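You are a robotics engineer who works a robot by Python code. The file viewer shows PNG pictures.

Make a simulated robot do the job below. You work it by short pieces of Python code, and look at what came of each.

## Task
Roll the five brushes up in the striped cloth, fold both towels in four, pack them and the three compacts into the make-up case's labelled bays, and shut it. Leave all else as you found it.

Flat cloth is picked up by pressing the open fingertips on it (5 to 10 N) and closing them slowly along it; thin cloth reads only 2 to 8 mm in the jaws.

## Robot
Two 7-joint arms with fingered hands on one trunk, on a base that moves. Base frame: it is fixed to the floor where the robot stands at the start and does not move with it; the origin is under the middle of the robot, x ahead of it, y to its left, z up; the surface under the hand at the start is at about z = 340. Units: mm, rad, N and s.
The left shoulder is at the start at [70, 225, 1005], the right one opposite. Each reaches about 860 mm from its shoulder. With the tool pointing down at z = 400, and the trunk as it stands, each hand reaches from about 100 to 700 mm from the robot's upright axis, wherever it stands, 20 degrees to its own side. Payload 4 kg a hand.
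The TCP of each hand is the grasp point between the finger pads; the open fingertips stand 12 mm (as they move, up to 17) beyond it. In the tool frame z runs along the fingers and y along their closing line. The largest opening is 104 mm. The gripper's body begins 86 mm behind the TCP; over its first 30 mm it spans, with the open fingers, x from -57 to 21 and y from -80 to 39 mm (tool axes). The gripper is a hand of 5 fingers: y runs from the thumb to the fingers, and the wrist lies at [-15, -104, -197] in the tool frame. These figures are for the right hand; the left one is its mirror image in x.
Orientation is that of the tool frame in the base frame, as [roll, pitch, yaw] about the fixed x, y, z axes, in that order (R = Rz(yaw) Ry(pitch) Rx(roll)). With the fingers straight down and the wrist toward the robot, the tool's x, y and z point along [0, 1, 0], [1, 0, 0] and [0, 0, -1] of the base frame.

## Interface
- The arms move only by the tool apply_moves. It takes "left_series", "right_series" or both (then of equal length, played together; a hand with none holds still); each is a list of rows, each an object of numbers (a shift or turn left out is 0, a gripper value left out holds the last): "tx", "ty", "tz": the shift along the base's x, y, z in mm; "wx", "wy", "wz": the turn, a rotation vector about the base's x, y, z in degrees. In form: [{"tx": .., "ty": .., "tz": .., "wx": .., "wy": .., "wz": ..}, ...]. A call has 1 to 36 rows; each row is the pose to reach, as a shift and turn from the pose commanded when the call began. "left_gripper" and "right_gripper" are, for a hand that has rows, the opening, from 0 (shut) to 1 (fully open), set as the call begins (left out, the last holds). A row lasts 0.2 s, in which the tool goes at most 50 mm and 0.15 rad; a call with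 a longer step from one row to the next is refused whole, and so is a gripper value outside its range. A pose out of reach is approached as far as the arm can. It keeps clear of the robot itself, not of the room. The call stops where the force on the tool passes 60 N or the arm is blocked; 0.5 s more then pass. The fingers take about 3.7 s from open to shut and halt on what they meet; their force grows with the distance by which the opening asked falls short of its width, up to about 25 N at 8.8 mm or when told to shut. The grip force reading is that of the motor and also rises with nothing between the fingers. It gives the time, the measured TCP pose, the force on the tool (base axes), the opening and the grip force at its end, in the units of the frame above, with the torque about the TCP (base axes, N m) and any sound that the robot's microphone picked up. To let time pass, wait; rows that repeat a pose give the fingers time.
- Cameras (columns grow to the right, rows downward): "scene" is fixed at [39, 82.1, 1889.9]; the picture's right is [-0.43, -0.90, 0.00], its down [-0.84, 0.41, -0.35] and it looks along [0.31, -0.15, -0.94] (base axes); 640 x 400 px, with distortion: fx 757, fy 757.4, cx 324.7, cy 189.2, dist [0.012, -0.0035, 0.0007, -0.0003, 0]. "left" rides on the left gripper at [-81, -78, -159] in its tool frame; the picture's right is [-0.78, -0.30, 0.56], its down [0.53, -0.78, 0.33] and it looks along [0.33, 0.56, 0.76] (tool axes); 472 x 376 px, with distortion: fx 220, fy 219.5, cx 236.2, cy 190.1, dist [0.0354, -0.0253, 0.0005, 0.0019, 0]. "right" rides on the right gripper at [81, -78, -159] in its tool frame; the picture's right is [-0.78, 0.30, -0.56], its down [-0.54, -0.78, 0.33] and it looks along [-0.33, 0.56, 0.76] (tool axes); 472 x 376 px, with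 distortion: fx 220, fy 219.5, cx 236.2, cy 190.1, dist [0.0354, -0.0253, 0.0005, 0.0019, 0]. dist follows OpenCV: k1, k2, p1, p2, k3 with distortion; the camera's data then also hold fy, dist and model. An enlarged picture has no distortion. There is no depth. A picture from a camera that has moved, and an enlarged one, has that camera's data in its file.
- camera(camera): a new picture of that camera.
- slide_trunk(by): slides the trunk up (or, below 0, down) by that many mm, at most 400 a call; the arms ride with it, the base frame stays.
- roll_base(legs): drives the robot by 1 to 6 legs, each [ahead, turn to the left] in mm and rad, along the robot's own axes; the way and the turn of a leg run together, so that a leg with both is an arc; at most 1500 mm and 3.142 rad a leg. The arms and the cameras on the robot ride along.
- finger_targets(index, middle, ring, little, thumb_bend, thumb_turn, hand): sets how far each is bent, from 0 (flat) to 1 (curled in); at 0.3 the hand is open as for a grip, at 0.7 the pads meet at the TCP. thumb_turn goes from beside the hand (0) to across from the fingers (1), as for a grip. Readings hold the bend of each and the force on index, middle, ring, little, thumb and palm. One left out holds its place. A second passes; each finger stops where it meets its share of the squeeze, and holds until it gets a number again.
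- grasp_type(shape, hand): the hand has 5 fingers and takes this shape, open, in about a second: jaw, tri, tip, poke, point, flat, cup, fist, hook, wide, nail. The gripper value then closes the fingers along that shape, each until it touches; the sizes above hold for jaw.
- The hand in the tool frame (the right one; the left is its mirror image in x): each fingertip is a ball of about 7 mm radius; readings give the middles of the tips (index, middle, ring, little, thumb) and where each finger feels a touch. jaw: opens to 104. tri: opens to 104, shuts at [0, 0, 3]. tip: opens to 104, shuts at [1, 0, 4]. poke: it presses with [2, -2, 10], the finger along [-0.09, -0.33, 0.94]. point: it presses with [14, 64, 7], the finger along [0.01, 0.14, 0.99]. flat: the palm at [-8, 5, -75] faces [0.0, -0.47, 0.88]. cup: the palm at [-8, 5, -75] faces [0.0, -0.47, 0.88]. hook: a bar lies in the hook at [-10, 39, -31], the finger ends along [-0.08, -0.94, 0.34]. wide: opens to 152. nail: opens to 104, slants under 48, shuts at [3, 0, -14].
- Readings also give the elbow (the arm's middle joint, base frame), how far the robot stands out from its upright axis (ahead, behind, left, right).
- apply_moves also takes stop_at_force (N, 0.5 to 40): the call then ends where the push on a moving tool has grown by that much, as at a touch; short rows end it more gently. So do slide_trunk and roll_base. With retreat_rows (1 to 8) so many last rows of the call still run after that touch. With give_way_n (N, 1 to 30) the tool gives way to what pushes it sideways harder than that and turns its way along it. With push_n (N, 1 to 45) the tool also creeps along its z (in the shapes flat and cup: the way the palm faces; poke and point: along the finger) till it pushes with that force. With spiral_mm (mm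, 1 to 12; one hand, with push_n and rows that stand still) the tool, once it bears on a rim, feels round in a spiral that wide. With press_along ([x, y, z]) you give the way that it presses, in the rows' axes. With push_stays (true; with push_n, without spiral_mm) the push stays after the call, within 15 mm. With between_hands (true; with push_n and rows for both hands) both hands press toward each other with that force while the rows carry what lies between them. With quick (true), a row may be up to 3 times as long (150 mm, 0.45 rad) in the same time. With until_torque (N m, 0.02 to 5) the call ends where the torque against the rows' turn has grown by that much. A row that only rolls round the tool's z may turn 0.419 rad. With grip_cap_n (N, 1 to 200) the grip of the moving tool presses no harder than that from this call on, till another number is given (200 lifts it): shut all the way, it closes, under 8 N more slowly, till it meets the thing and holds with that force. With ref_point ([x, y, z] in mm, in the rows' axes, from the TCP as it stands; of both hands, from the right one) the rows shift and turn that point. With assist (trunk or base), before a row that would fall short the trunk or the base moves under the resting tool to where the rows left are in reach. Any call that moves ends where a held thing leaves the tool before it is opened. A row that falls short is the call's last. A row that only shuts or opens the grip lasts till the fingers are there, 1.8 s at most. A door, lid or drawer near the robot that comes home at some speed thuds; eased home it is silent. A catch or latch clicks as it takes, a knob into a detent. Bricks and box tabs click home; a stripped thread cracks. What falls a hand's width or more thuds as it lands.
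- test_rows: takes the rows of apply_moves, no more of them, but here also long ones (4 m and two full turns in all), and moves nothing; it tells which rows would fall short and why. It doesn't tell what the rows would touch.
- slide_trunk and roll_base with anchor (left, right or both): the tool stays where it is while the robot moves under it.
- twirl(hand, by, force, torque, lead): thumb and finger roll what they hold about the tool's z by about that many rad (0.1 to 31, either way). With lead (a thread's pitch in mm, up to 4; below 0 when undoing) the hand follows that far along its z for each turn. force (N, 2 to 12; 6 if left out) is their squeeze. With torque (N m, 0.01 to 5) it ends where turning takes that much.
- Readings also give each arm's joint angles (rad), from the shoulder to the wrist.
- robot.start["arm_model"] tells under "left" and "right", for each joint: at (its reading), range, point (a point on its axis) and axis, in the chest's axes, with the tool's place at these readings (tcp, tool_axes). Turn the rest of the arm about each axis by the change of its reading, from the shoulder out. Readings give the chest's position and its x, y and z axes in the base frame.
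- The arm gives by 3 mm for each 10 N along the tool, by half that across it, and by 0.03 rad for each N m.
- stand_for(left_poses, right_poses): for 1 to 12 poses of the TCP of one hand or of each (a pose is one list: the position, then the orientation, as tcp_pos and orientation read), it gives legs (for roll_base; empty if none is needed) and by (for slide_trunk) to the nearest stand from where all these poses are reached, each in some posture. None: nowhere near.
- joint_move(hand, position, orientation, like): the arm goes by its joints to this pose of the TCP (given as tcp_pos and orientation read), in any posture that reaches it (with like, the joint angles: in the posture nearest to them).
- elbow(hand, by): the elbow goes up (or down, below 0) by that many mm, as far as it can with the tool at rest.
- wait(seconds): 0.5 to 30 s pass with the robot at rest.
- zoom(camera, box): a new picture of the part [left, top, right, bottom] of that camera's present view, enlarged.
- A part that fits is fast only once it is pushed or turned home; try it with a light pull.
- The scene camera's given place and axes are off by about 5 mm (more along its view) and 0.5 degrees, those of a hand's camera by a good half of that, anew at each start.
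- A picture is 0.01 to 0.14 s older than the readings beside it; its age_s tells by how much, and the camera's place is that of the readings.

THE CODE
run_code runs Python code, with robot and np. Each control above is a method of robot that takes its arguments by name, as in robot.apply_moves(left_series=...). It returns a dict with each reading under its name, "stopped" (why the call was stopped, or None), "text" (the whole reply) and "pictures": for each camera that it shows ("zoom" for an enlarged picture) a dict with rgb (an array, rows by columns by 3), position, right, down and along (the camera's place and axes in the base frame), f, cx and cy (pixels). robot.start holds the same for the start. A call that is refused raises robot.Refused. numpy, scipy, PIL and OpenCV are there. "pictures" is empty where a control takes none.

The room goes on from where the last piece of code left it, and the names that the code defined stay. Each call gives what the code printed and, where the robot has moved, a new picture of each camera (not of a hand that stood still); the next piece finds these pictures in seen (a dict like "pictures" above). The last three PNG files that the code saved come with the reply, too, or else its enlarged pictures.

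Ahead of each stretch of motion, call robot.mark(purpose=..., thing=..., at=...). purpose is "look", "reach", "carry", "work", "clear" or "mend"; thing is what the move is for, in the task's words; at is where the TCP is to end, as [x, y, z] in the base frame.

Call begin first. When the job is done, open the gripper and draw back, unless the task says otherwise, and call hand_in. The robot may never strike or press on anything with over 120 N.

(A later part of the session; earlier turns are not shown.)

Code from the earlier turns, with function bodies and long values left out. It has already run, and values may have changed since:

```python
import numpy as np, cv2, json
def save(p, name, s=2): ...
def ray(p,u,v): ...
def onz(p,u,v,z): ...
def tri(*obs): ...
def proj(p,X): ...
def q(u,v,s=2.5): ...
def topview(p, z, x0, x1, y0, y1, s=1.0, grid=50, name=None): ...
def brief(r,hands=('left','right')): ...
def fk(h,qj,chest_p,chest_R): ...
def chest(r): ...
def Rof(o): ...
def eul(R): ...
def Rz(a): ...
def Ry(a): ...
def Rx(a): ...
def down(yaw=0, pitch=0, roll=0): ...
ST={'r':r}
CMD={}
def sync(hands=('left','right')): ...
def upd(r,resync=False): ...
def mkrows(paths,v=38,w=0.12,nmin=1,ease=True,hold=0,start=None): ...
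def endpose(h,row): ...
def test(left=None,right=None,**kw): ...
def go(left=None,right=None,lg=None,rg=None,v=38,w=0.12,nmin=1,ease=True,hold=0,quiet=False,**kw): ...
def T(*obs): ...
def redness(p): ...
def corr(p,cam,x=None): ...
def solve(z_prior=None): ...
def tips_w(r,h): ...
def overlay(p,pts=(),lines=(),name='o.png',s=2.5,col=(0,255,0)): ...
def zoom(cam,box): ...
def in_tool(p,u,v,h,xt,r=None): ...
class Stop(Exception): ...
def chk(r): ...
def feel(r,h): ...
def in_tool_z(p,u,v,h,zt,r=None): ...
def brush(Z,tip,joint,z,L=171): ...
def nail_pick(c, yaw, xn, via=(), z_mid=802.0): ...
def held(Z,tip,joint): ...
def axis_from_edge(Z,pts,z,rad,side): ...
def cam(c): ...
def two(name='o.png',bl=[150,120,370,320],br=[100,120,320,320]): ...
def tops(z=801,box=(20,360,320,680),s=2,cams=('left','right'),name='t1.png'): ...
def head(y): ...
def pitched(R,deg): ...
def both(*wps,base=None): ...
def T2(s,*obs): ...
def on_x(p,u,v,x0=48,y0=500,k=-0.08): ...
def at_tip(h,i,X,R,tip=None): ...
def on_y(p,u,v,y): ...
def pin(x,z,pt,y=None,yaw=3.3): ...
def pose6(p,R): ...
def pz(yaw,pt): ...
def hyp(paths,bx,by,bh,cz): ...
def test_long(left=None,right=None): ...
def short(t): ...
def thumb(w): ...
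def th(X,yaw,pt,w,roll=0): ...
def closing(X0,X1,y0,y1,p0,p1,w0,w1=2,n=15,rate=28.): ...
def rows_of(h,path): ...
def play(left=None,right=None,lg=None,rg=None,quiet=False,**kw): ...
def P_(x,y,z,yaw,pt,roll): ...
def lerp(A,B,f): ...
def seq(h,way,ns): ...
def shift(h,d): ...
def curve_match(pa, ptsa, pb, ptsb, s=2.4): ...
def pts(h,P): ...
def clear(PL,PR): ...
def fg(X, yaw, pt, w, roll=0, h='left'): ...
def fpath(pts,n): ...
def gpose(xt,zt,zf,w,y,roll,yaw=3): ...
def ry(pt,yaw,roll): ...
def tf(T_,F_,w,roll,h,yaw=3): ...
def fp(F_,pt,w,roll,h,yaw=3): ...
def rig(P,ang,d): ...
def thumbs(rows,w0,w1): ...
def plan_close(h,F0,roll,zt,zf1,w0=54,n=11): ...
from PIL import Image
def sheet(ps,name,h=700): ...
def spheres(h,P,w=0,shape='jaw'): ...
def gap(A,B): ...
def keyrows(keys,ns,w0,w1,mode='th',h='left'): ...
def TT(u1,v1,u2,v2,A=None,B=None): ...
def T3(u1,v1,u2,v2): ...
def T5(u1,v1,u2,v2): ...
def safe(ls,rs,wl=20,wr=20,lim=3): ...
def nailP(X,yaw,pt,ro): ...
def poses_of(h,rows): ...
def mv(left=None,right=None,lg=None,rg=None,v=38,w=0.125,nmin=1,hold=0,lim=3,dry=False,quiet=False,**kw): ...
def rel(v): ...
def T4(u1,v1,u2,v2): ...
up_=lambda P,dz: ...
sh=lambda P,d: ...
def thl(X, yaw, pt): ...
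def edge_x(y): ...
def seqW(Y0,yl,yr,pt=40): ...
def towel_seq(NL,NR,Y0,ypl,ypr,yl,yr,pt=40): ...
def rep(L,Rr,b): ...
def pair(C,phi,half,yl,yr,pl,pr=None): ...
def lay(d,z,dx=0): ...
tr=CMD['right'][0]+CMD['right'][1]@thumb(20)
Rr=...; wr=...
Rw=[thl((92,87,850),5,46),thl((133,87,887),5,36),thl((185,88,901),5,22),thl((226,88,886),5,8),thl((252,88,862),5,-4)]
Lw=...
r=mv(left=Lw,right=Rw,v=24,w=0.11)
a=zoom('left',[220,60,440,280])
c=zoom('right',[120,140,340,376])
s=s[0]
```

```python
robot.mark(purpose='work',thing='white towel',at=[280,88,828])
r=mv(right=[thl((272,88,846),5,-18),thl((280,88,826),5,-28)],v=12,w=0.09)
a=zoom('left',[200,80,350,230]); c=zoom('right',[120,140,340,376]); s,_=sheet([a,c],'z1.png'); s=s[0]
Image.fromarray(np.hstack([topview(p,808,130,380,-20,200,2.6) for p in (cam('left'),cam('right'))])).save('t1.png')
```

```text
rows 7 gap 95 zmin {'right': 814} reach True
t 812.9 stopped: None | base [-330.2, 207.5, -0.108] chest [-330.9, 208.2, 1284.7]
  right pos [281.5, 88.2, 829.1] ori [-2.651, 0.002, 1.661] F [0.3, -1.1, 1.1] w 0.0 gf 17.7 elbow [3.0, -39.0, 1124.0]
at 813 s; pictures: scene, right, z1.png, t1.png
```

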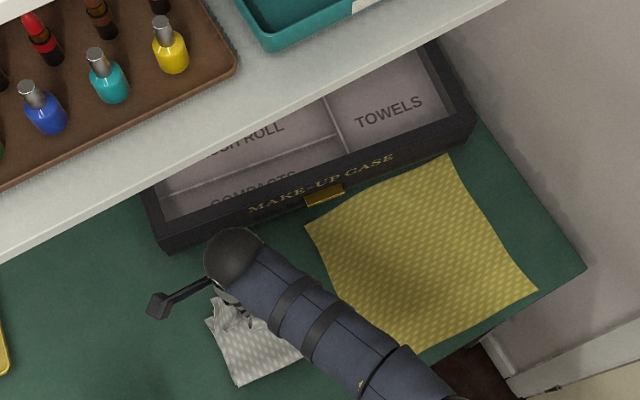

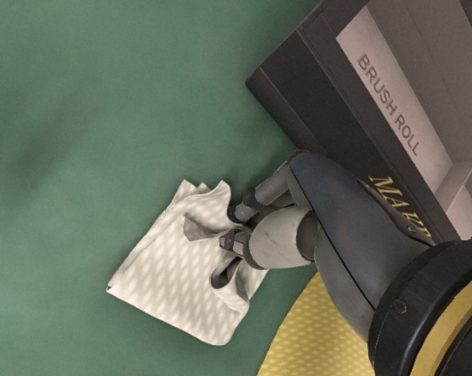

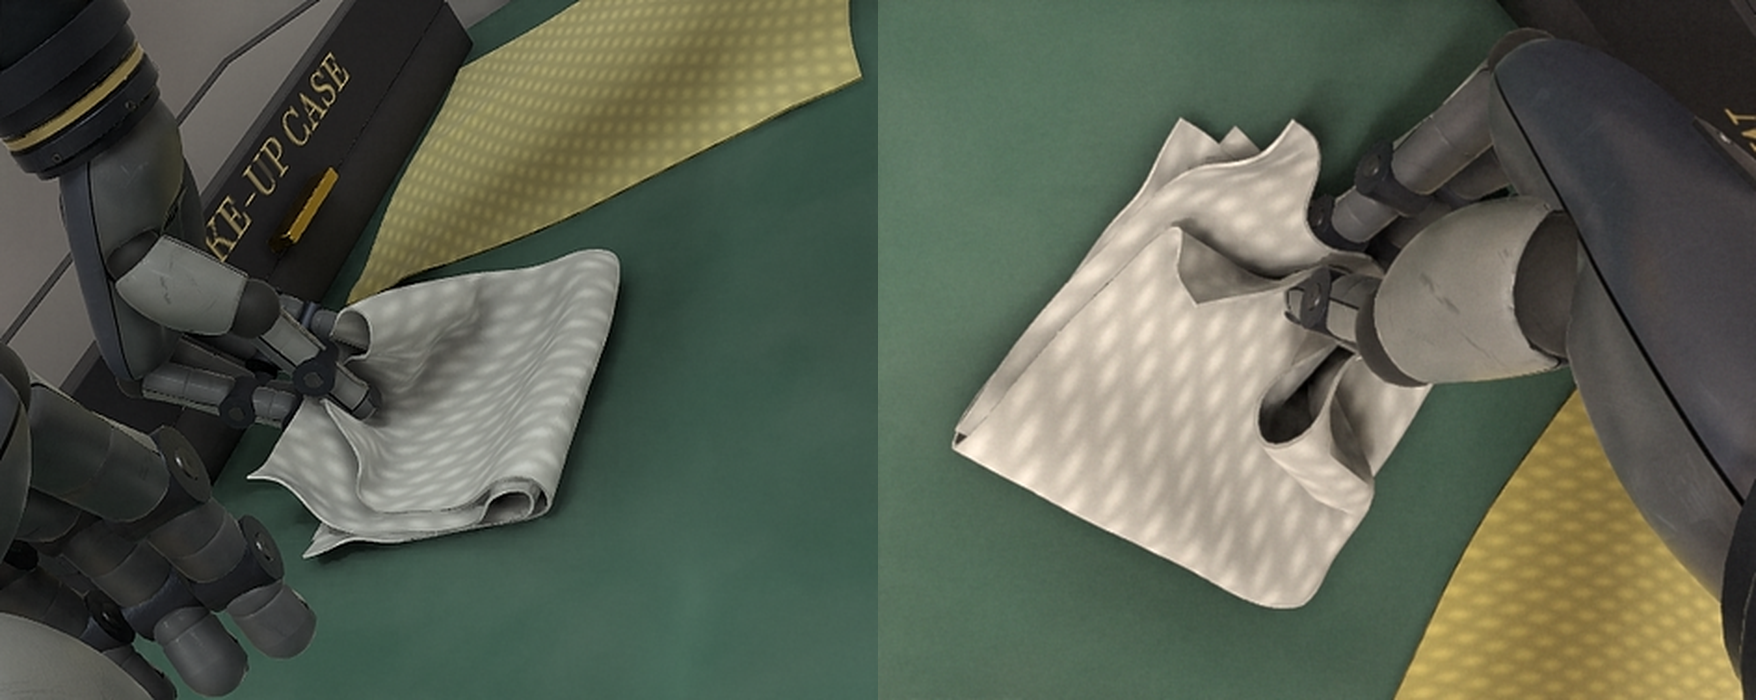

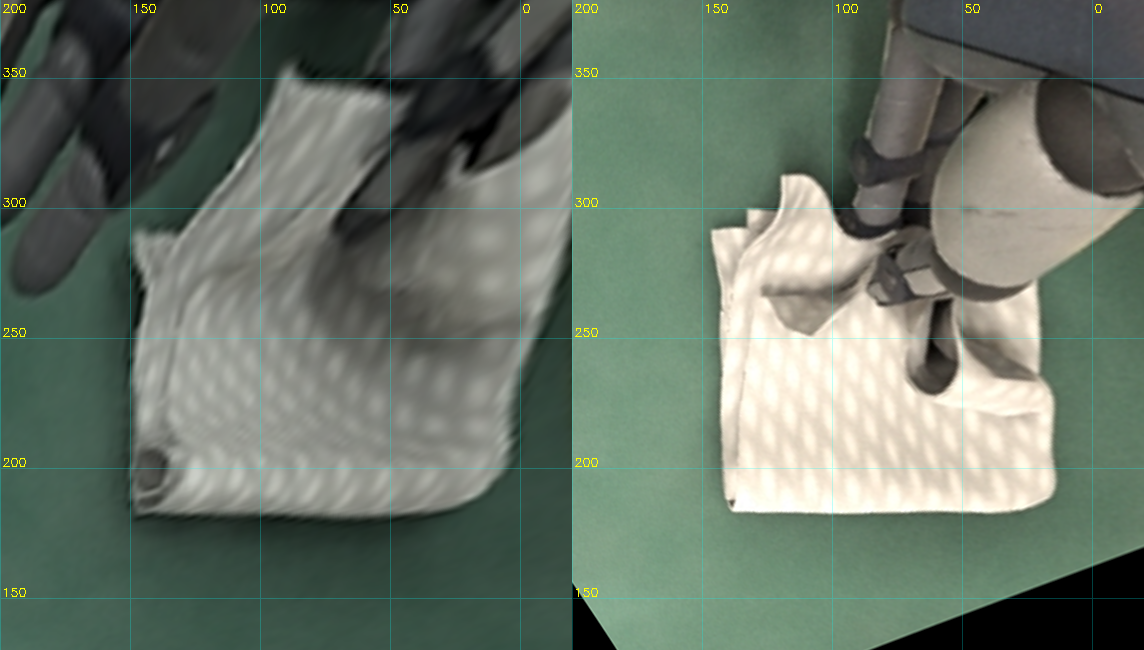

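```python
robot.mark(purpose='work',thing='white towel',at=[305,85,860])
tr=CMD['right'][0]+CMD['right'][1]@thumb(0); print(tr)
Rr,wr=keyrows([(tr,5,-28,0),(tr+[4,0,-1],6,-22,0),((292,84,820),8,-10,0),((308,80,818),8,-2,0),((306,80,850),8,2,0)],[2,3,3,3],0,16,'th','right')
print([(P[0]+P[1]@np.array([0,u/2+7.3,4]))[[0,2]].round(0).tolist() for P,u in zip(Rr,wr)])
print(robot.test_rows(right_series=rows_of('right',Rr))['text'].split('\n')[0])
r=play(right=Rr,rg=16/104)
a=zoom('left',[200,80,350,230]); c=zoom('right',[100,160,320,376]); s,_=sheet([a,c],'z1.png'); s=s[0]
Image.fromarray(np.hstack([topview(p,808,130,380,-20,200,2.6) for p in (cam('scene'),cam('right'))])).save('t1.png')
```

```text
[273.1  87.4 829.7]
[[293.0, 820.0], [301.0, 818.0], [311.0, 815.0], [317.0, 814.0], [322.0, 814.0], [328.0, 814.0], [333.0, 815.0], [339.0, 816.0], [338.0, 827.0], [337.0, 839.0], [337.0, 850.0]]
every row is in reach
t 815.9 stopped: None | base [-330.2, 207.5, -0.108] chest [-331.0, 208.1, 1285.2]
  right pos [320.5, 81.4, 854.1] ori [3.108, 0.0, 1.709] F [-0.4, 0.1, 0.0] w 16.7 gf 0.1 elbow [-40.0, -125.0, 1089.0]
at 816 s; pictures: scene, right, z1.png, t1.png
```

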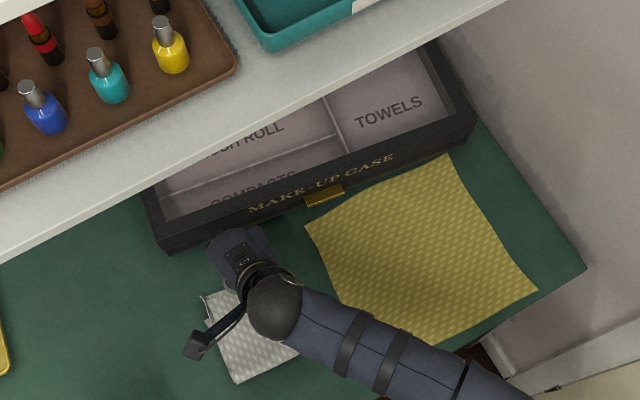

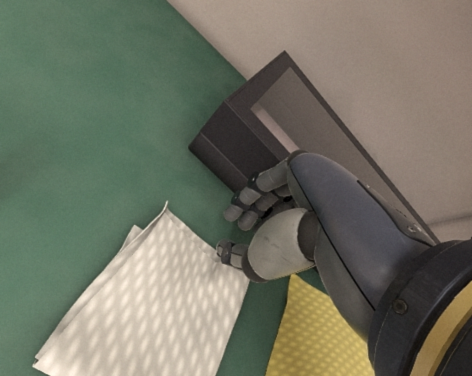

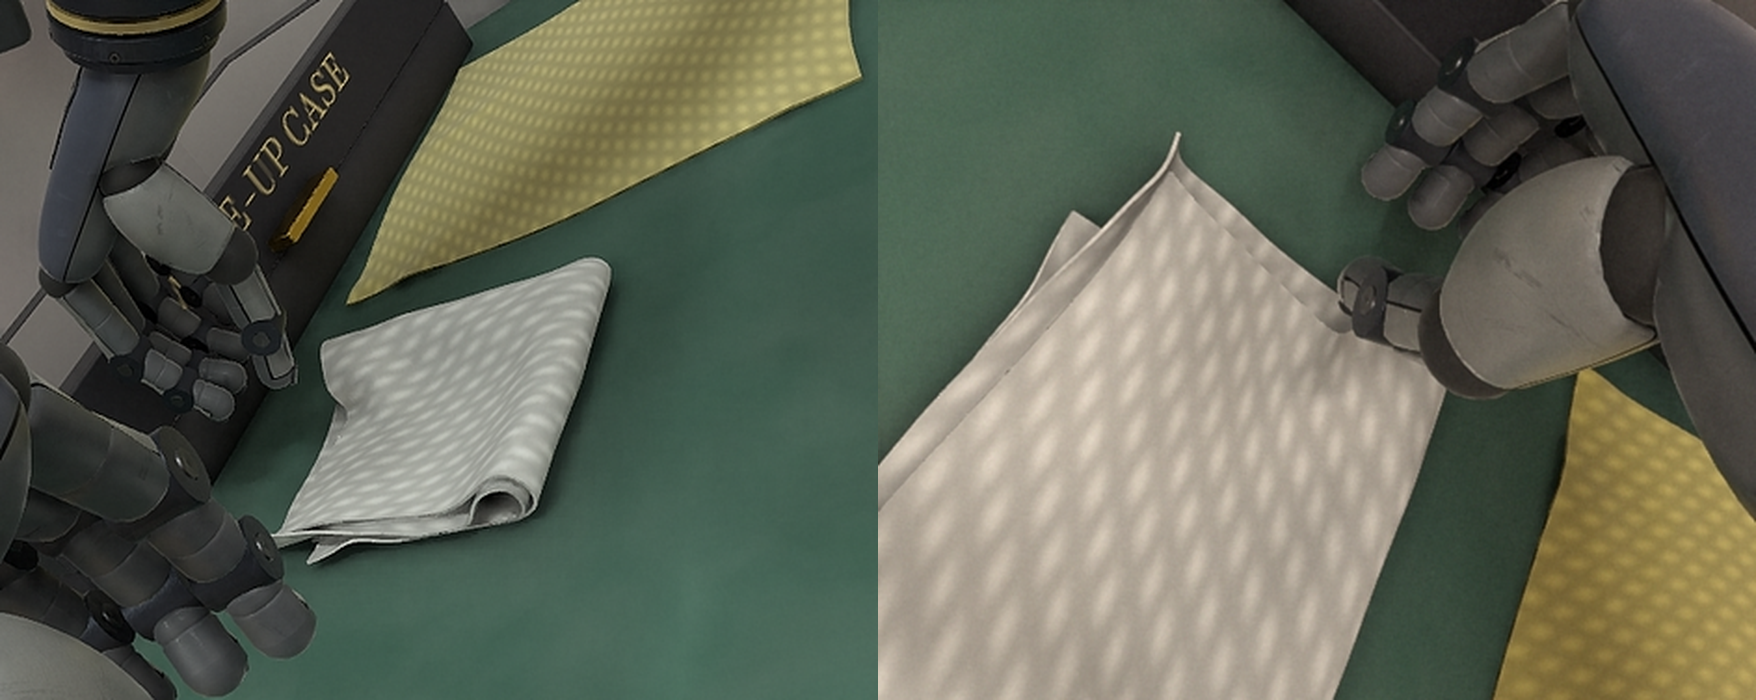

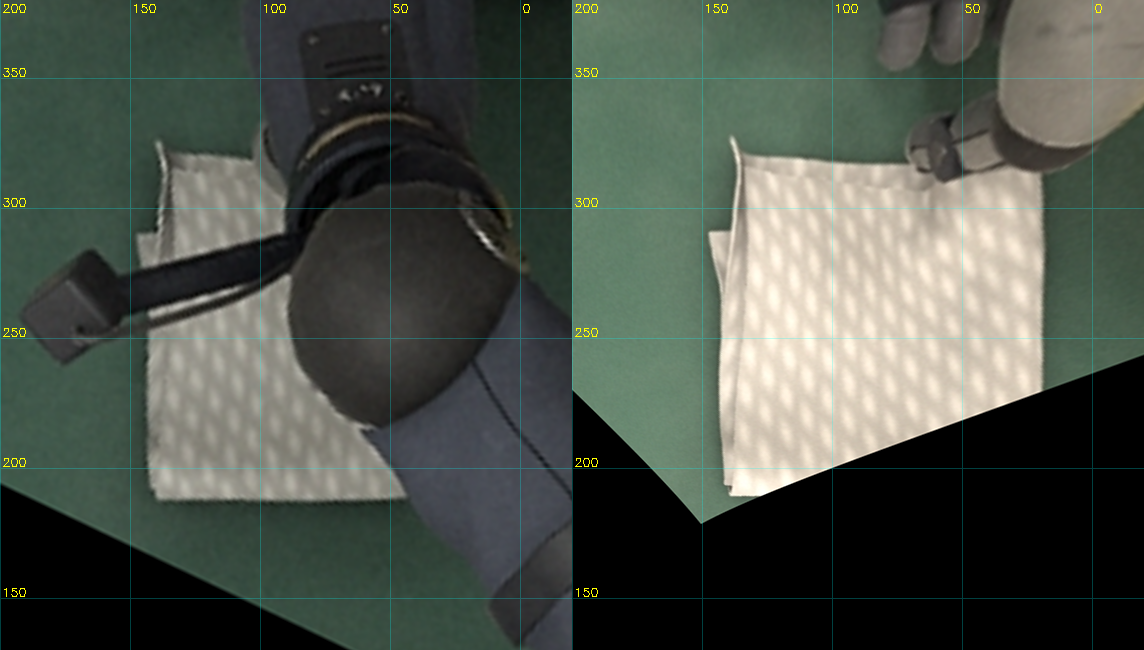

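```python
def yseq(Y0,ypl,ypr,yl,yr,dy=25):
    L=[P_(150,100,900,-35,30,0),fg((148,-74,850),ypl,35,70),fg((148,-74,808),ypl,35,70),fg((94,-74+dy,808),ypl,35,70),th((82,-74+dy,808),ypl,50,0)]
    R=[P_(190,-120,890,0,25,0),fg((160,-290,850),ypr,35,70,0,'right'),fg((160,-290,808),ypr,35,70,0,'right'),fg((112,-290+dy,808),ypr,35,70,0,'right'),th((100,-290+dy,808),ypr+8,50,0)]
    xc=edge_x(Y0)+101
    Wp=[pair((140,-160,915),3,103,ypl,ypr+8,44),pair((180,-140,1000),-5,103,ypl-8,ypr,40),pair((xc+8,-100,1046),-42,103,(ypl+yl)/2,(ypr+yr)/2,40),pair((xc,Y0+16,1050),-85.3,103,yl,yr,40),
        pair((xc+6,Y0-60,968),-85.3,103,yl,yr,40),pair((xc+11,Y0-122,906),-85.3,103,yl,yr,40),pair((xc+6,Y0-62,872),-85.3,103,yl,yr,40),pair((xc+2,Y0-20,816),-85.3,103,yl,yr,34)]
    return L+[w_[0] for w_ in Wp],R+[w_[1] for w_ in Wp]
for b in ((-330,207.5,-0.4,1285),(-330,207.5,-0.55,1285),(-330,207.5,-0.45,1240),(-280,188,-0.45,1285),(-280,188,-0.35,1285),(-255,175,-0.45,1285)):
    print(b,rep(*yseq(-65,-20,5,-75,-48),b))
```

```text
(-330, 207.5, -0.4, 1285) (75, 'left hand would fall short: row 8, 9, 11 (row 8: joint 5 at its end (1 is at the shoulder); short by 37.0 mm and 0.14 rad)')
(-330, 207.5, -0.55, 1285) (75, 'left hand would fall short: row 8, 9 (row 8: joint 5 at its end (1 is at the shoulder); short by 33.0 mm and 0.122 rad)')
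(-330, 207.5, -0.45, 1240) (75, 'left hand would fall short: row 8, 9, 10, 11, 12, 13 (row 8: joint 5 at its end (1 is at the shoulder); short by 55.0 mm and 0.209 rad)')
(-280, 188, -0.45, 1285) (75, 'left hand would fall short: row 8 (row 8: joint 5 at its end (1 is at the shoulder); short by 13.0 mm and 0.035 rad)')
(-280, 188, -0.35, 1285) (75, 'left hand would fall short: row 8, 9 (row 8: joint 5 at its end (1 is at the shoulder); short by 25.0 mm and 0.087 rad)')
(-255, 175, -0.45, 1285) (75, 'every row is in reach')
at 816 s; pictures: scene
```

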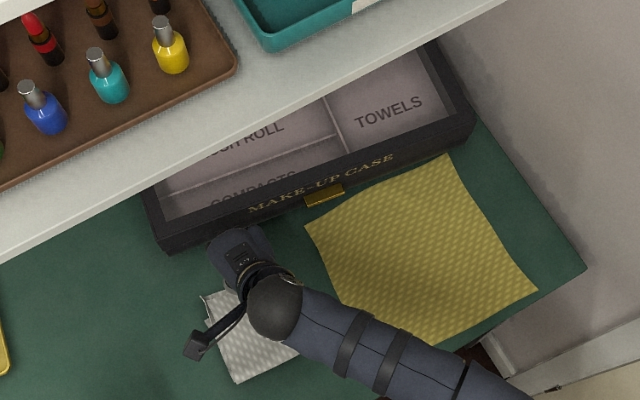

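```python
robot.mark(purpose='reach',thing='yellow towel',at=[122,-293,860])
def inv(P,bx,by,bh): return hyp([P],bx,by,bh,ST['r']['chest position'][2])[0]
HL=fg((148,-74,882),-20,35,70); HR=fg((160,-288,882),5,35,70,0,'right')
A=inv(HL,-255,175,-0.458); B=inv(HR,-255,175,-0.458); print(A[0],B[0])
r=mv(left=[P_(135,200,895,-30,30,0),A],right=[P_(265,10,890,14,15,0),B],lg=70/104,rg=70/104,v=32,w=0.125,quiet=True)
r=robot.roll_base(legs=[[0,-0.25],[82,-0.1]]); upd(r,True); brief(r)
print(tips_w(r,'left').round(1)); print(tips_w(r,'right').round(1))
ps=tops(801,(50,400,-420,0),2.0)
```

```text
[ 96.8 109.2 861. ] [183.9 -98.5 861. ]
rows 10 gap 89 zmin {'left': 827, 'right': 827} reach True
t 821.1 stopped: None | base [-255.5, 174.1, -0.447] chest [-257.3, 177.2, 1284.5]
  left pos [113.0, -59.5, 861.8] ori [2.529, 0.001, 1.226] F [0.2, -4.7, -1.8] w 70.2 gf 0.1 elbow [92.0, 281.0, 1021.0]
  right pos [124.1, -284.9, 862.3] ori [2.533, 0.0, 1.663] F [-0.1, -2.0, 0.7] w 70.2 gf 0.0 elbow [-357.0, -313.0, 1087.0]
[[146.1 -77.6 882.8]
 [151.5 -62.2 882.5]
 [156.5 -44.6 885.6]
 [154.5 -27.9 897.4]
 [ 81.6 -47.6 835.1]]
[[ 160.1 -275.6  882.9]
 [ 161.8 -292.6  882.9]
 [ 161.6 -308.6  885.7]
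 [ 156.6 -325.2  897.8]
 [  90.4 -288.6  836. ]]
at 821 s; pictures: scene, right, left, t1.png
```

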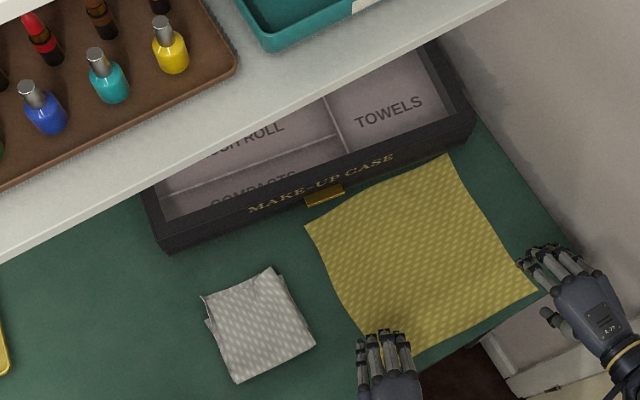

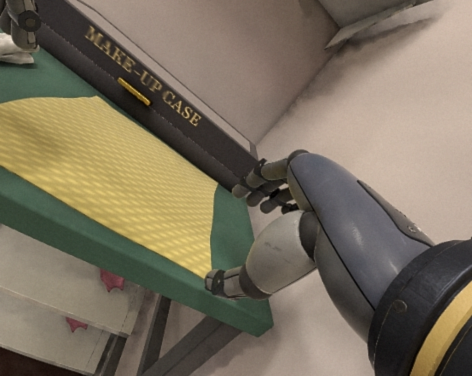

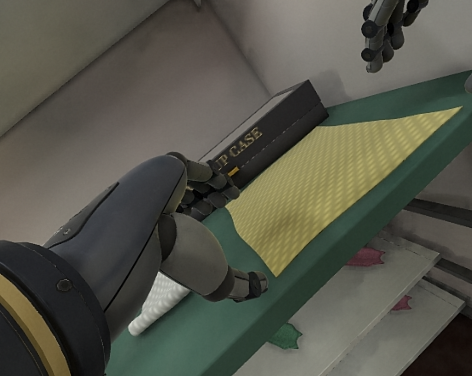

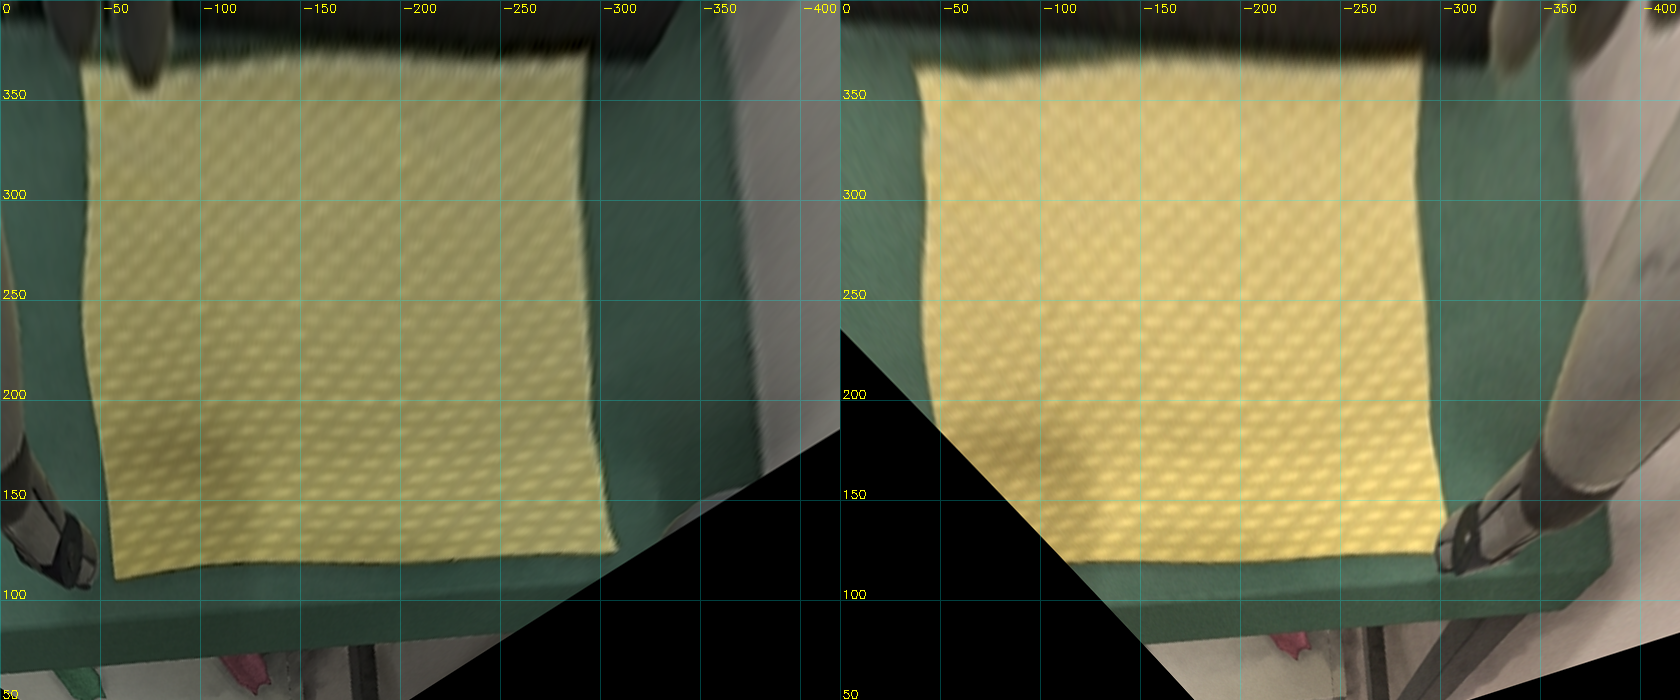

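```python
robot.mark(purpose='work',thing='yellow towel',at=[76,-263,788])
r=mv(left=[fg((148,-76,850),-20,30,80),fg((149,-76,809),-20,29,80)],right=[fg((159,-282,850),5,35,70,0,'right'),fg((159,-280,809),5,35,70,0,'right')],lg=80/104,v=20,w=0.1,quiet=True)
print(r['left_contact_force'],r['right_contact_force'],r['right_elbow'])
fs=[0,0,0,0.08,0.24,0.42,0.6,0.78,0.92,1]
Ls=[rel(np.array([-57,18,0])*f) for f in fs]; Rs=[rel(np.array([-49,18,0])*f) for f in fs]
r=robot.apply_moves(left_series=Ls,right_series=Rs,push_n=7,press_along=[0,0,-1]); upd(r); brief(r)
print(tips_w(r,'left').round(1)); print(tips_w(r,'right').round(1))
a=zoom('left',[170,140,330,300]); c=zoom('right',[170,140,330,300]); s,_=sheet([a,c],'z1.png'); s=s[0]
Image.fromarray(topview(cam('scene'),801,30,430,-400,200,2.0)).save('t1.png')
```

```text
rows 6 gap 78 zmin {'left': 757, 'right': 754} reach True
[-0.2, -4.8, 1.1] [-1.9, -1.9, 4.4] [-340.0, -279.0, 1045.0]
t 825.1 stopped: None | base [-255.4, 174.0, -0.447] chest [-256.0, 176.8, 1284.5]
  left pos [53.8, -47.7, 786.0] ori [2.62, 0.0, 1.223] F [4.8, -7.1, 8.4] w 81.2 gf 0.1 elbow [12.0, 303.0, 975.0]
  right pos [76.0, -263.8, 784.7] ori [2.524, 0.001, 1.662] F [3.0, -2.1, 5.8] w 70.2 gf 0.0 elbow [-385.0, -265.0, 1045.0]
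[[ 93.  -68.8 805.8]
 [ 99.9 -53.  807. ]
 [102.3 -36.5 808.3]
 [ 98.4 -18.9 818.9]
 [ 16.2 -34.1 759.3]]
[[ 113.4 -254.6  805.7]
 [ 115.1 -271.2  806.1]
 [ 113.2 -287.6  808.4]
 [ 108.2 -304.1  820.5]
 [  42.6 -267.5  758.1]]
at 825 s; pictures: scene, right, left, z1.png, t1.png
```

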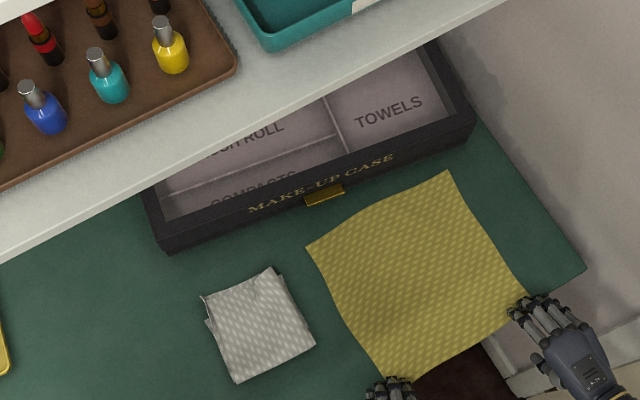

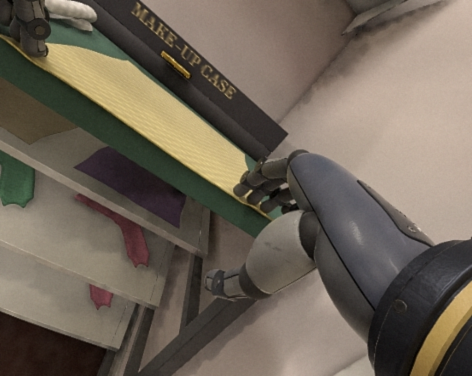

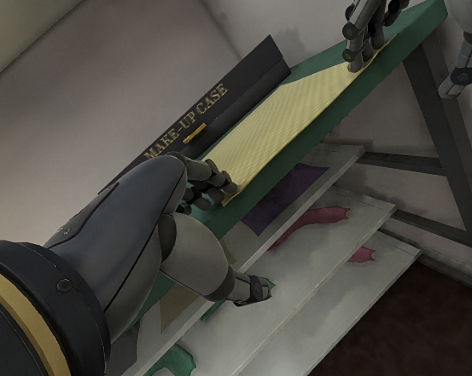

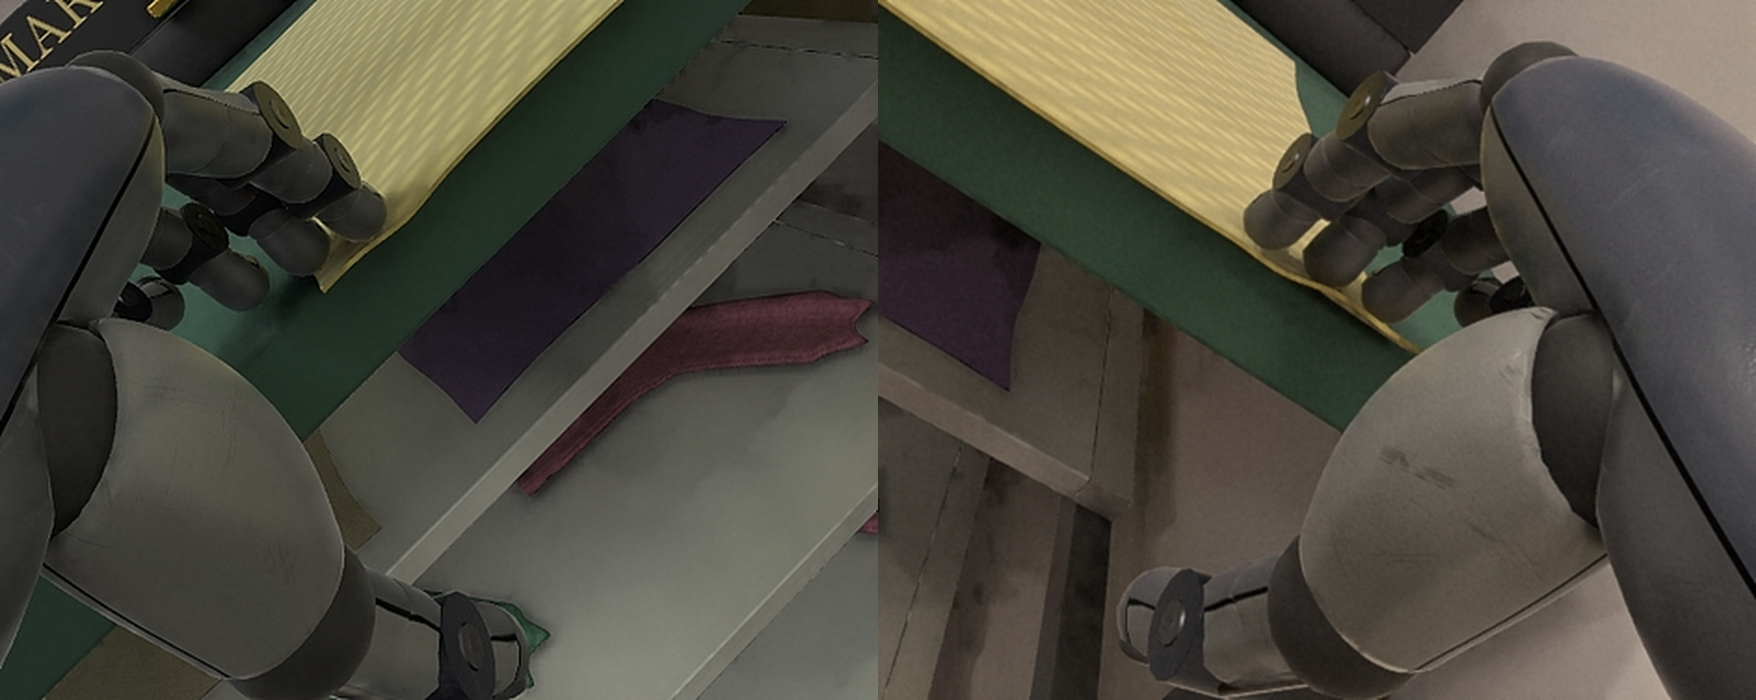

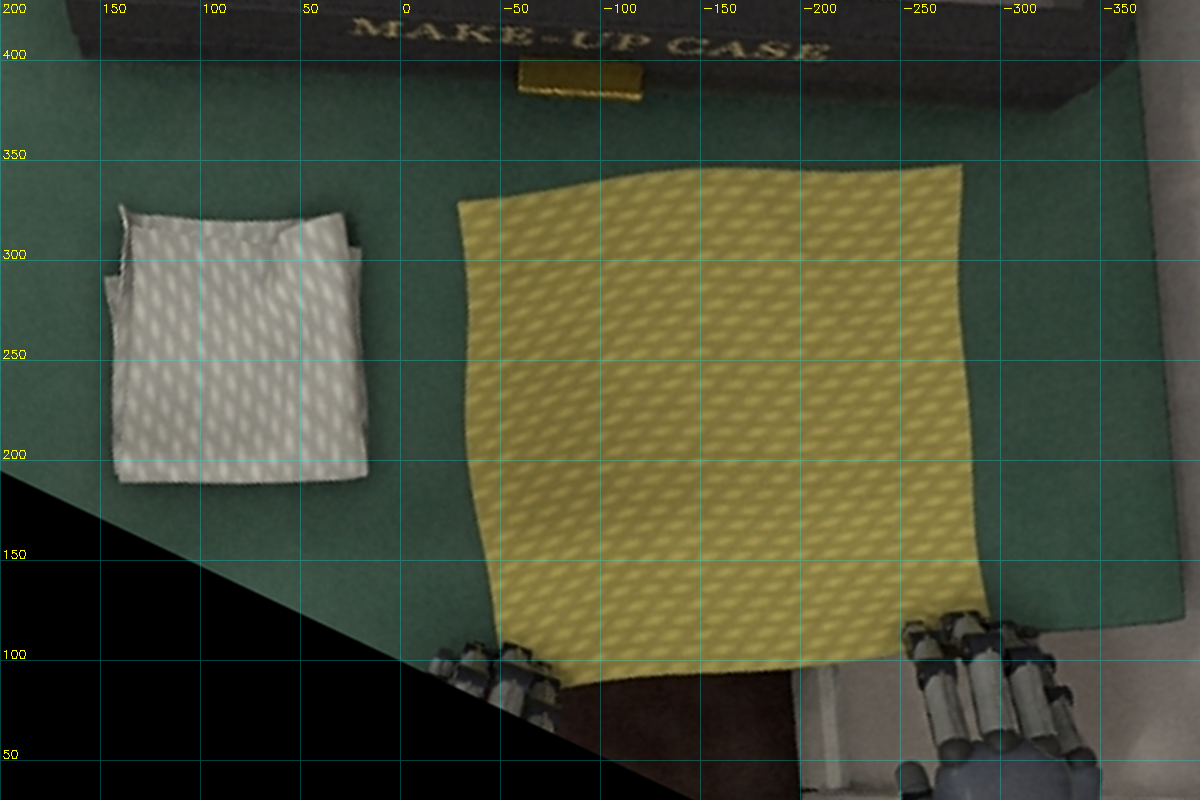

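```python
robot.mark(purpose='work',thing='yellow towel',at=[80,-264,788])
# commanded pose after the pressed drag: about 2.5 mm lower and 3 mm further back than read
CMD['left']=fg((92,-58,803.6),-20,29,80); CMD['right']=fg((110,-262,803.6),5,35,70,0,'right')
L=[fg((94,-60,815),-20,29.5,76),fg((106,-64,818),-20,31,70),fg((120,-69,817),-20,32,65),fg((127,-71,812),-20,33,60),fg((127,-71,808),-20,33,58)]
Rr=[fg((112,-263,815),5,35,66,0,'right'),fg((124,-265,818),5,35,61,0,'right'),fg((137,-267,817),5,35,58,0,'right'),fg((143,-268,812),5,35,58,0,'right'),fg((143,-268,808),5,35,58,0,'right')]
r=play(left=L,right=Rr,lg=58/104,rg=58/104,quiet=True); print(tips_w(r,'left')[[0,1,4]].round(1),tips_w(r,'right')[[0,1,4]].round(1))
fs=[0,0,0]+list(np.linspace(0.08,1,9))
Ls=[rel(np.array([-37,-2,0])*f) for f in fs]; Rs=[rel(np.array([-35,-2,0])*f) for f in fs]
r=robot.apply_moves(left_series=Ls,right_series=Rs,push_n=7,press_along=[0,0,-1]); upd(r); brief(r)
print(tips_w(r,'left').round(1)); print(tips_w(r,'right').round(1))
a=zoom('left',[170,140,330,300]); c=zoom('right',[170,140,330,300]); s,_=sheet([a,c],'z1.png'); s=s[0]
Image.fromarray(topview(cam('scene'),801,30,430,-400,200,2.0)).save('t1.png')
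```

```text
[[123.3 -79.5 807.5]
 [130.6 -64.1 806.8]
 [ 68.6 -53.  768.1]] [[ 142.6 -260.3  807.3]
 [ 144.8 -276.4  807.1]
 [  82.5 -271.   766.1]]
t 829.5 stopped: None | base [-255.4, 174.1, -0.447] chest [-255.8, 177.5, 1284.1]
  left pos [62.3, -64.4, 790.0] ori [2.555, 0.004, 1.224] F [4.3, -4.3, 7.7] w 57.0 gf 0.1 elbow [8.0, 289.0, 976.0]
  right pos [79.7, -269.5, 789.1] ori [2.519, 0.001, 1.657] F [5.6, -0.8, 7.3] w 58.3 gf 0.0 elbow [-383.0, -268.0, 1047.0]
[[ 86.7 -79.6 804. ]
 [ 97.5 -65.  807.7]
 [101.1 -48.9 809. ]
 [ 98.7 -33.8 818.8]
 [ 35.8 -54.8 767.2]]
[[ 111.1 -261.4  806.3]
 [ 113.  -277.2  806.8]
 [ 112.7 -293.2  810.5]
 [ 106.2 -308.8  819.8]
 [  51.1 -271.8  765.1]]
at 830 s; pictures: scene, right, left, z1.png, t1.png
```

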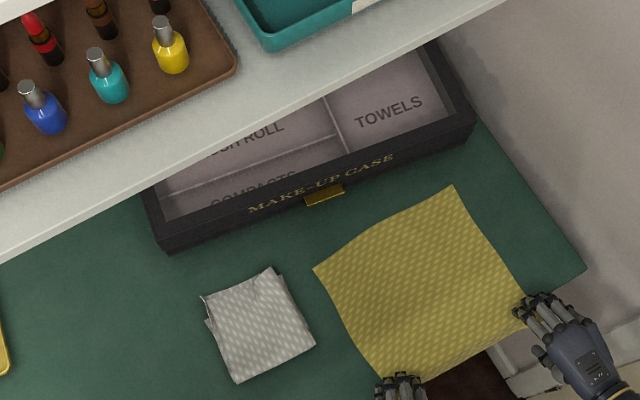

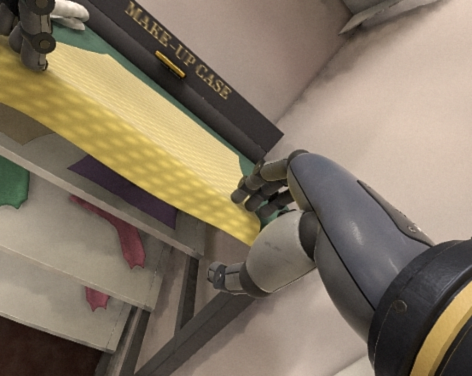

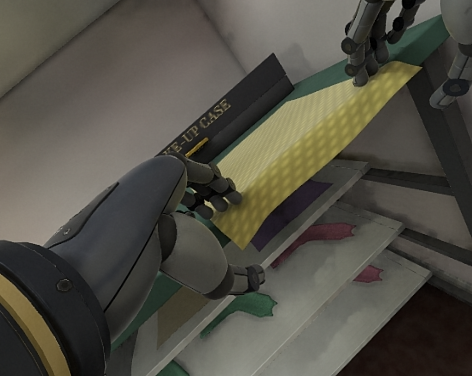

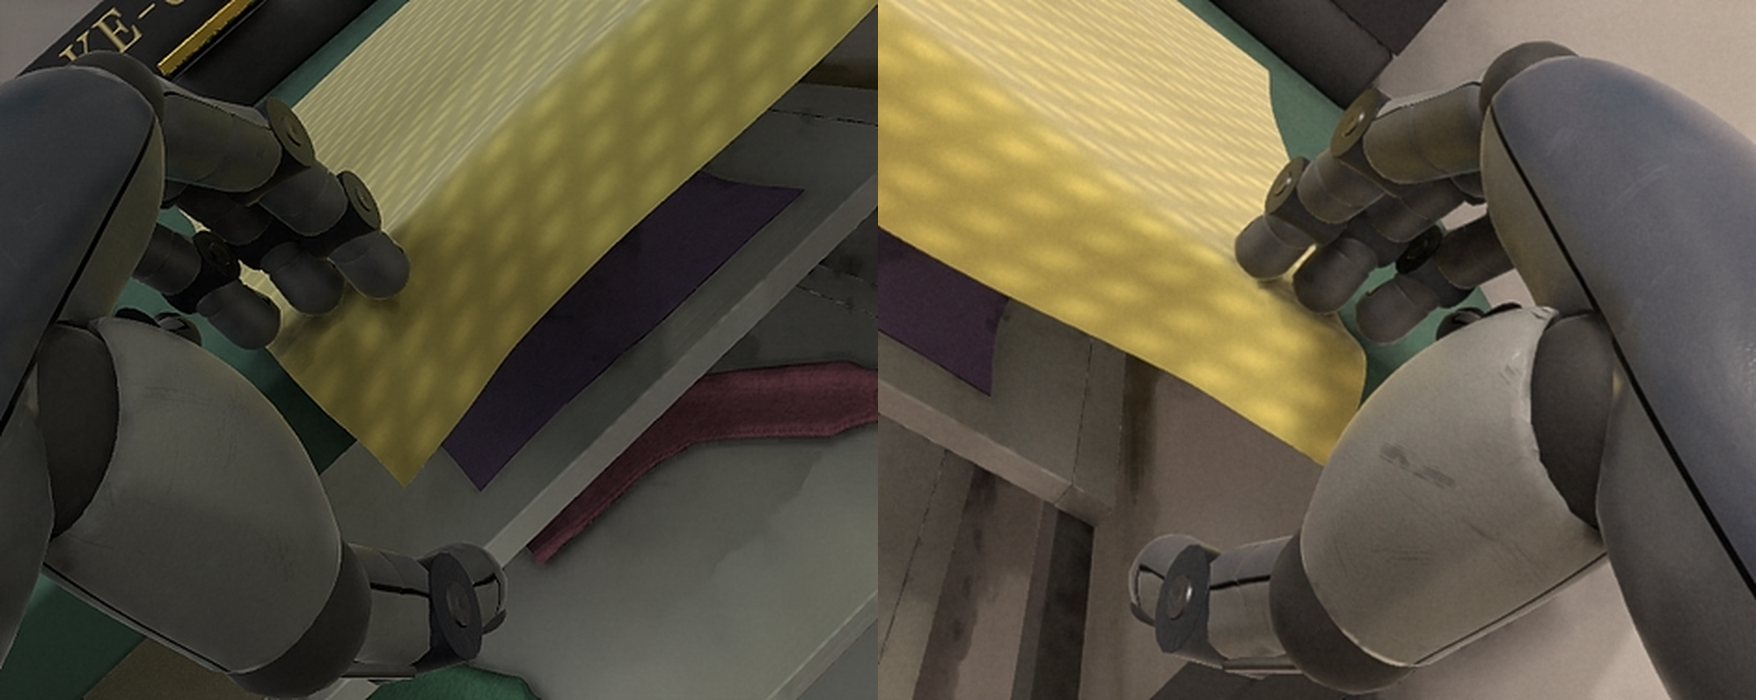

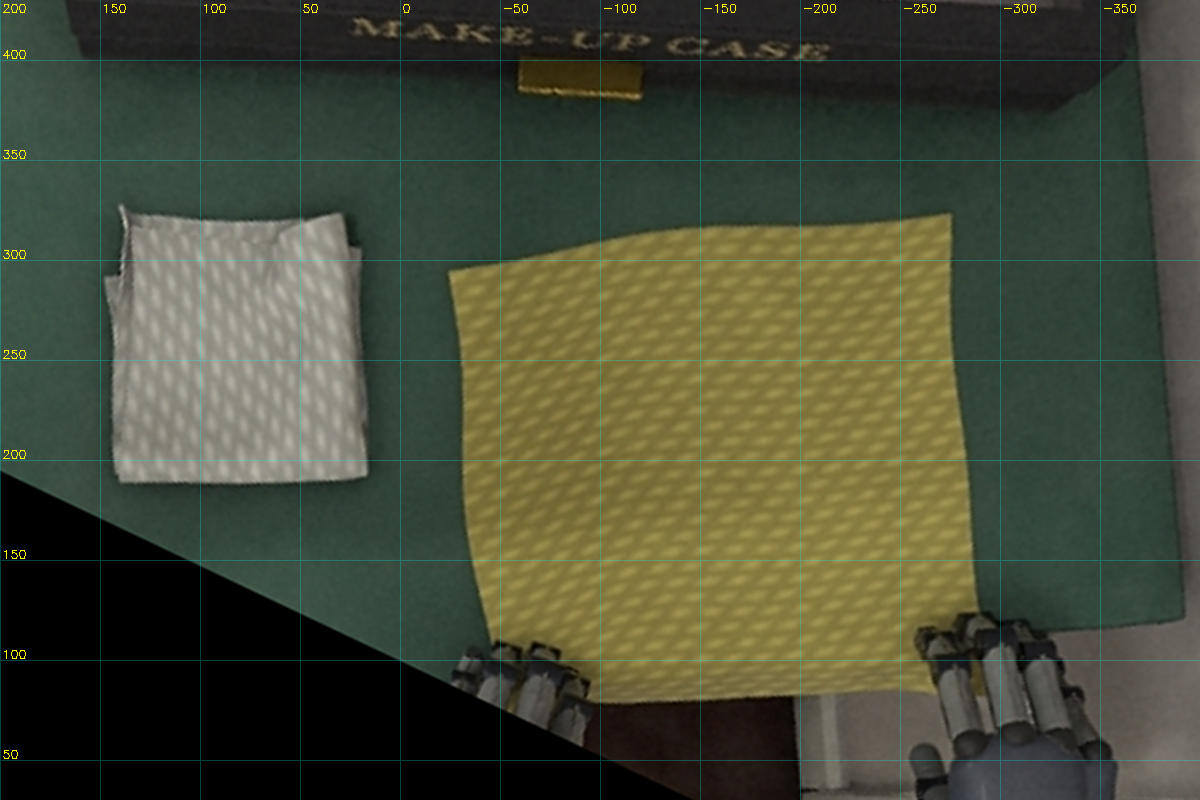

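```python
a2=zoom('left',[340,40,440,140]); sc=zoom('scene',[470,280,570,360]); sheet([a2,sc],'z2.png')
o,d=ray(a,*q(403,487,s)); print('NL',[(o+d*(x-o[0])/d[0]).round(0).tolist() for x in (58,64,70,76)])
o,d=ray(a,*q(505,360,s)); print('edge',[(o+d*(x-o[0])/d[0]).round(0).tolist() for x in (64,70,76,82)])
o,d=ray(c,*q(1325-878,465,s)); print('R edge',[(o+d*(x-o[0])/d[0]).round(0).tolist() for x in (76,82,88,94)])
aw=cam('left'); o,d=ray(aw,421.5,67); print('NR',[(o+d*(y-o[1])/d[1]).round(0).tolist() for y in (-285,-292,-299)])
```

```text
NL [[58.0, -57.0, 775.0], [64.0, -55.0, 772.0], [70.0, -54.0, 768.0], [76.0, -53.0, 764.0]]
edge [[64.0, -89.0, 779.0], [70.0, -89.0, 775.0], [76.0, -89.0, 772.0], [82.0, -89.0, 768.0]]
R edge [[76.0, -291.0, 788.0], [82.0, -294.0, 784.0], [88.0, -297.0, 781.0], [94.0, -301.0, 778.0]]
NR [[68.0, -285.0, 791.0], [75.0, -292.0, 788.0], [81.0, -299.0, 784.0]]
at 830 s; pictures: none, as the robot has not moved
```

```python
robot.mark(purpose='reach',thing='yellow towel',at=[100,-279,816])
CMD['left']=fg((90,-73,803.2),-20,33,58); CMD['right']=fg((108,-270,803.5),5,35,58,0,'right')
tl=CMD['left'][0]+CMD['left'][1]@thumb(58); tr=CMD['right'][0]+CMD['right'][1]@thumb(58); print(tl,tr)
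L,_=keyrows([(tl,-20,33,0),((38,-57,766),-20,40,0),((58,-69,757),-18,51,0),((76,-73,761),-16,51,0)],[2,2,2],58,58,'th','left')
Rr,_=keyrows([(tr,5,35,0),((55,-274,766),5,42,0),((76,-279,763),7,50,0),((94,-279,767),8,50,0)],[2,2,2],58,58,'th','right')
L2,wl=keyrows([((76,-73,761),-16,51,0),((76,-73,774),-16,51,0),((70,-73,786),-15,50,0),((67,-73,798),-14,50,0),((68,-73,808),-14,48,0),((68,-73,809),-14,48,0)],[2,3,3,3,2],58,0,'th','left')
Rr2,wr=keyrows([((94,-279,767),8,50,0),((95,-279,778),8,50,0),((95,-279,789),9,50,0),((95,-279,799),10,50,0),((97,-279,808),10,48,0),((97,-279,809),10,48,0)],[2,3,3,3,2],58,0,'th','right')
print(robot.test_rows(left_series=rows_of('left',L+L2),right_series=rows_of('right',Rr+Rr2))['text'].split('\n')[0])
print([round((P[0]+P[1]@np.array([0,u/2+7.3,4]))[2]) for P,u in zip(L+L2,[58]*6+wl)])
r=play(left=L,right=Rr); print(tips_w(r,'left')[[0,1,4]].round(1),tips_w(r,'right')[[0,1,4]].round(1))
a=zoom('left',[170,160,330,320]); c=zoom('right',[150,160,310,320]); s,_=sheet([a,c],'z1.png'); s=s[0]
```

```text
[ 31.  -54.2 764.2] [  47.6 -272.8  762.4]
every row is in reach
[808, 812, 813, 813, 815, 817, 819, 821, 821, 820, 820, 820, 819, 819, 818, 817, 819, 819, 820]
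t 832.0 stopped: None | base [-255.4, 174.0, -0.447] chest [-256.5, 176.2, 1284.4]
  left pos [96.5, -79.4, 791.6] ori [2.253, -0.001, 1.295] F [-1.2, -5.0, 0.4] w 57.9 gf 0.0 elbow [-26.0, 260.0, 974.0]
  right pos [115.9, -276.8, 796.2] ori [2.265, -0.002, 1.708] F [-1.7, -1.0, 1.8] w 58.1 gf 0.0 elbow [-343.0, -244.0, 1017.0]
[[118.4 -92.2 818. ]
 [124.8 -75.3 817.4]
 [ 77.2 -73.8 761.4]] [[ 141.6 -267.7  821.1]
 [ 142.9 -284.3  821.6]
 [  94.4 -279.5  765.7]]
at 832 s; pictures: scene, right, left, z1.png
```

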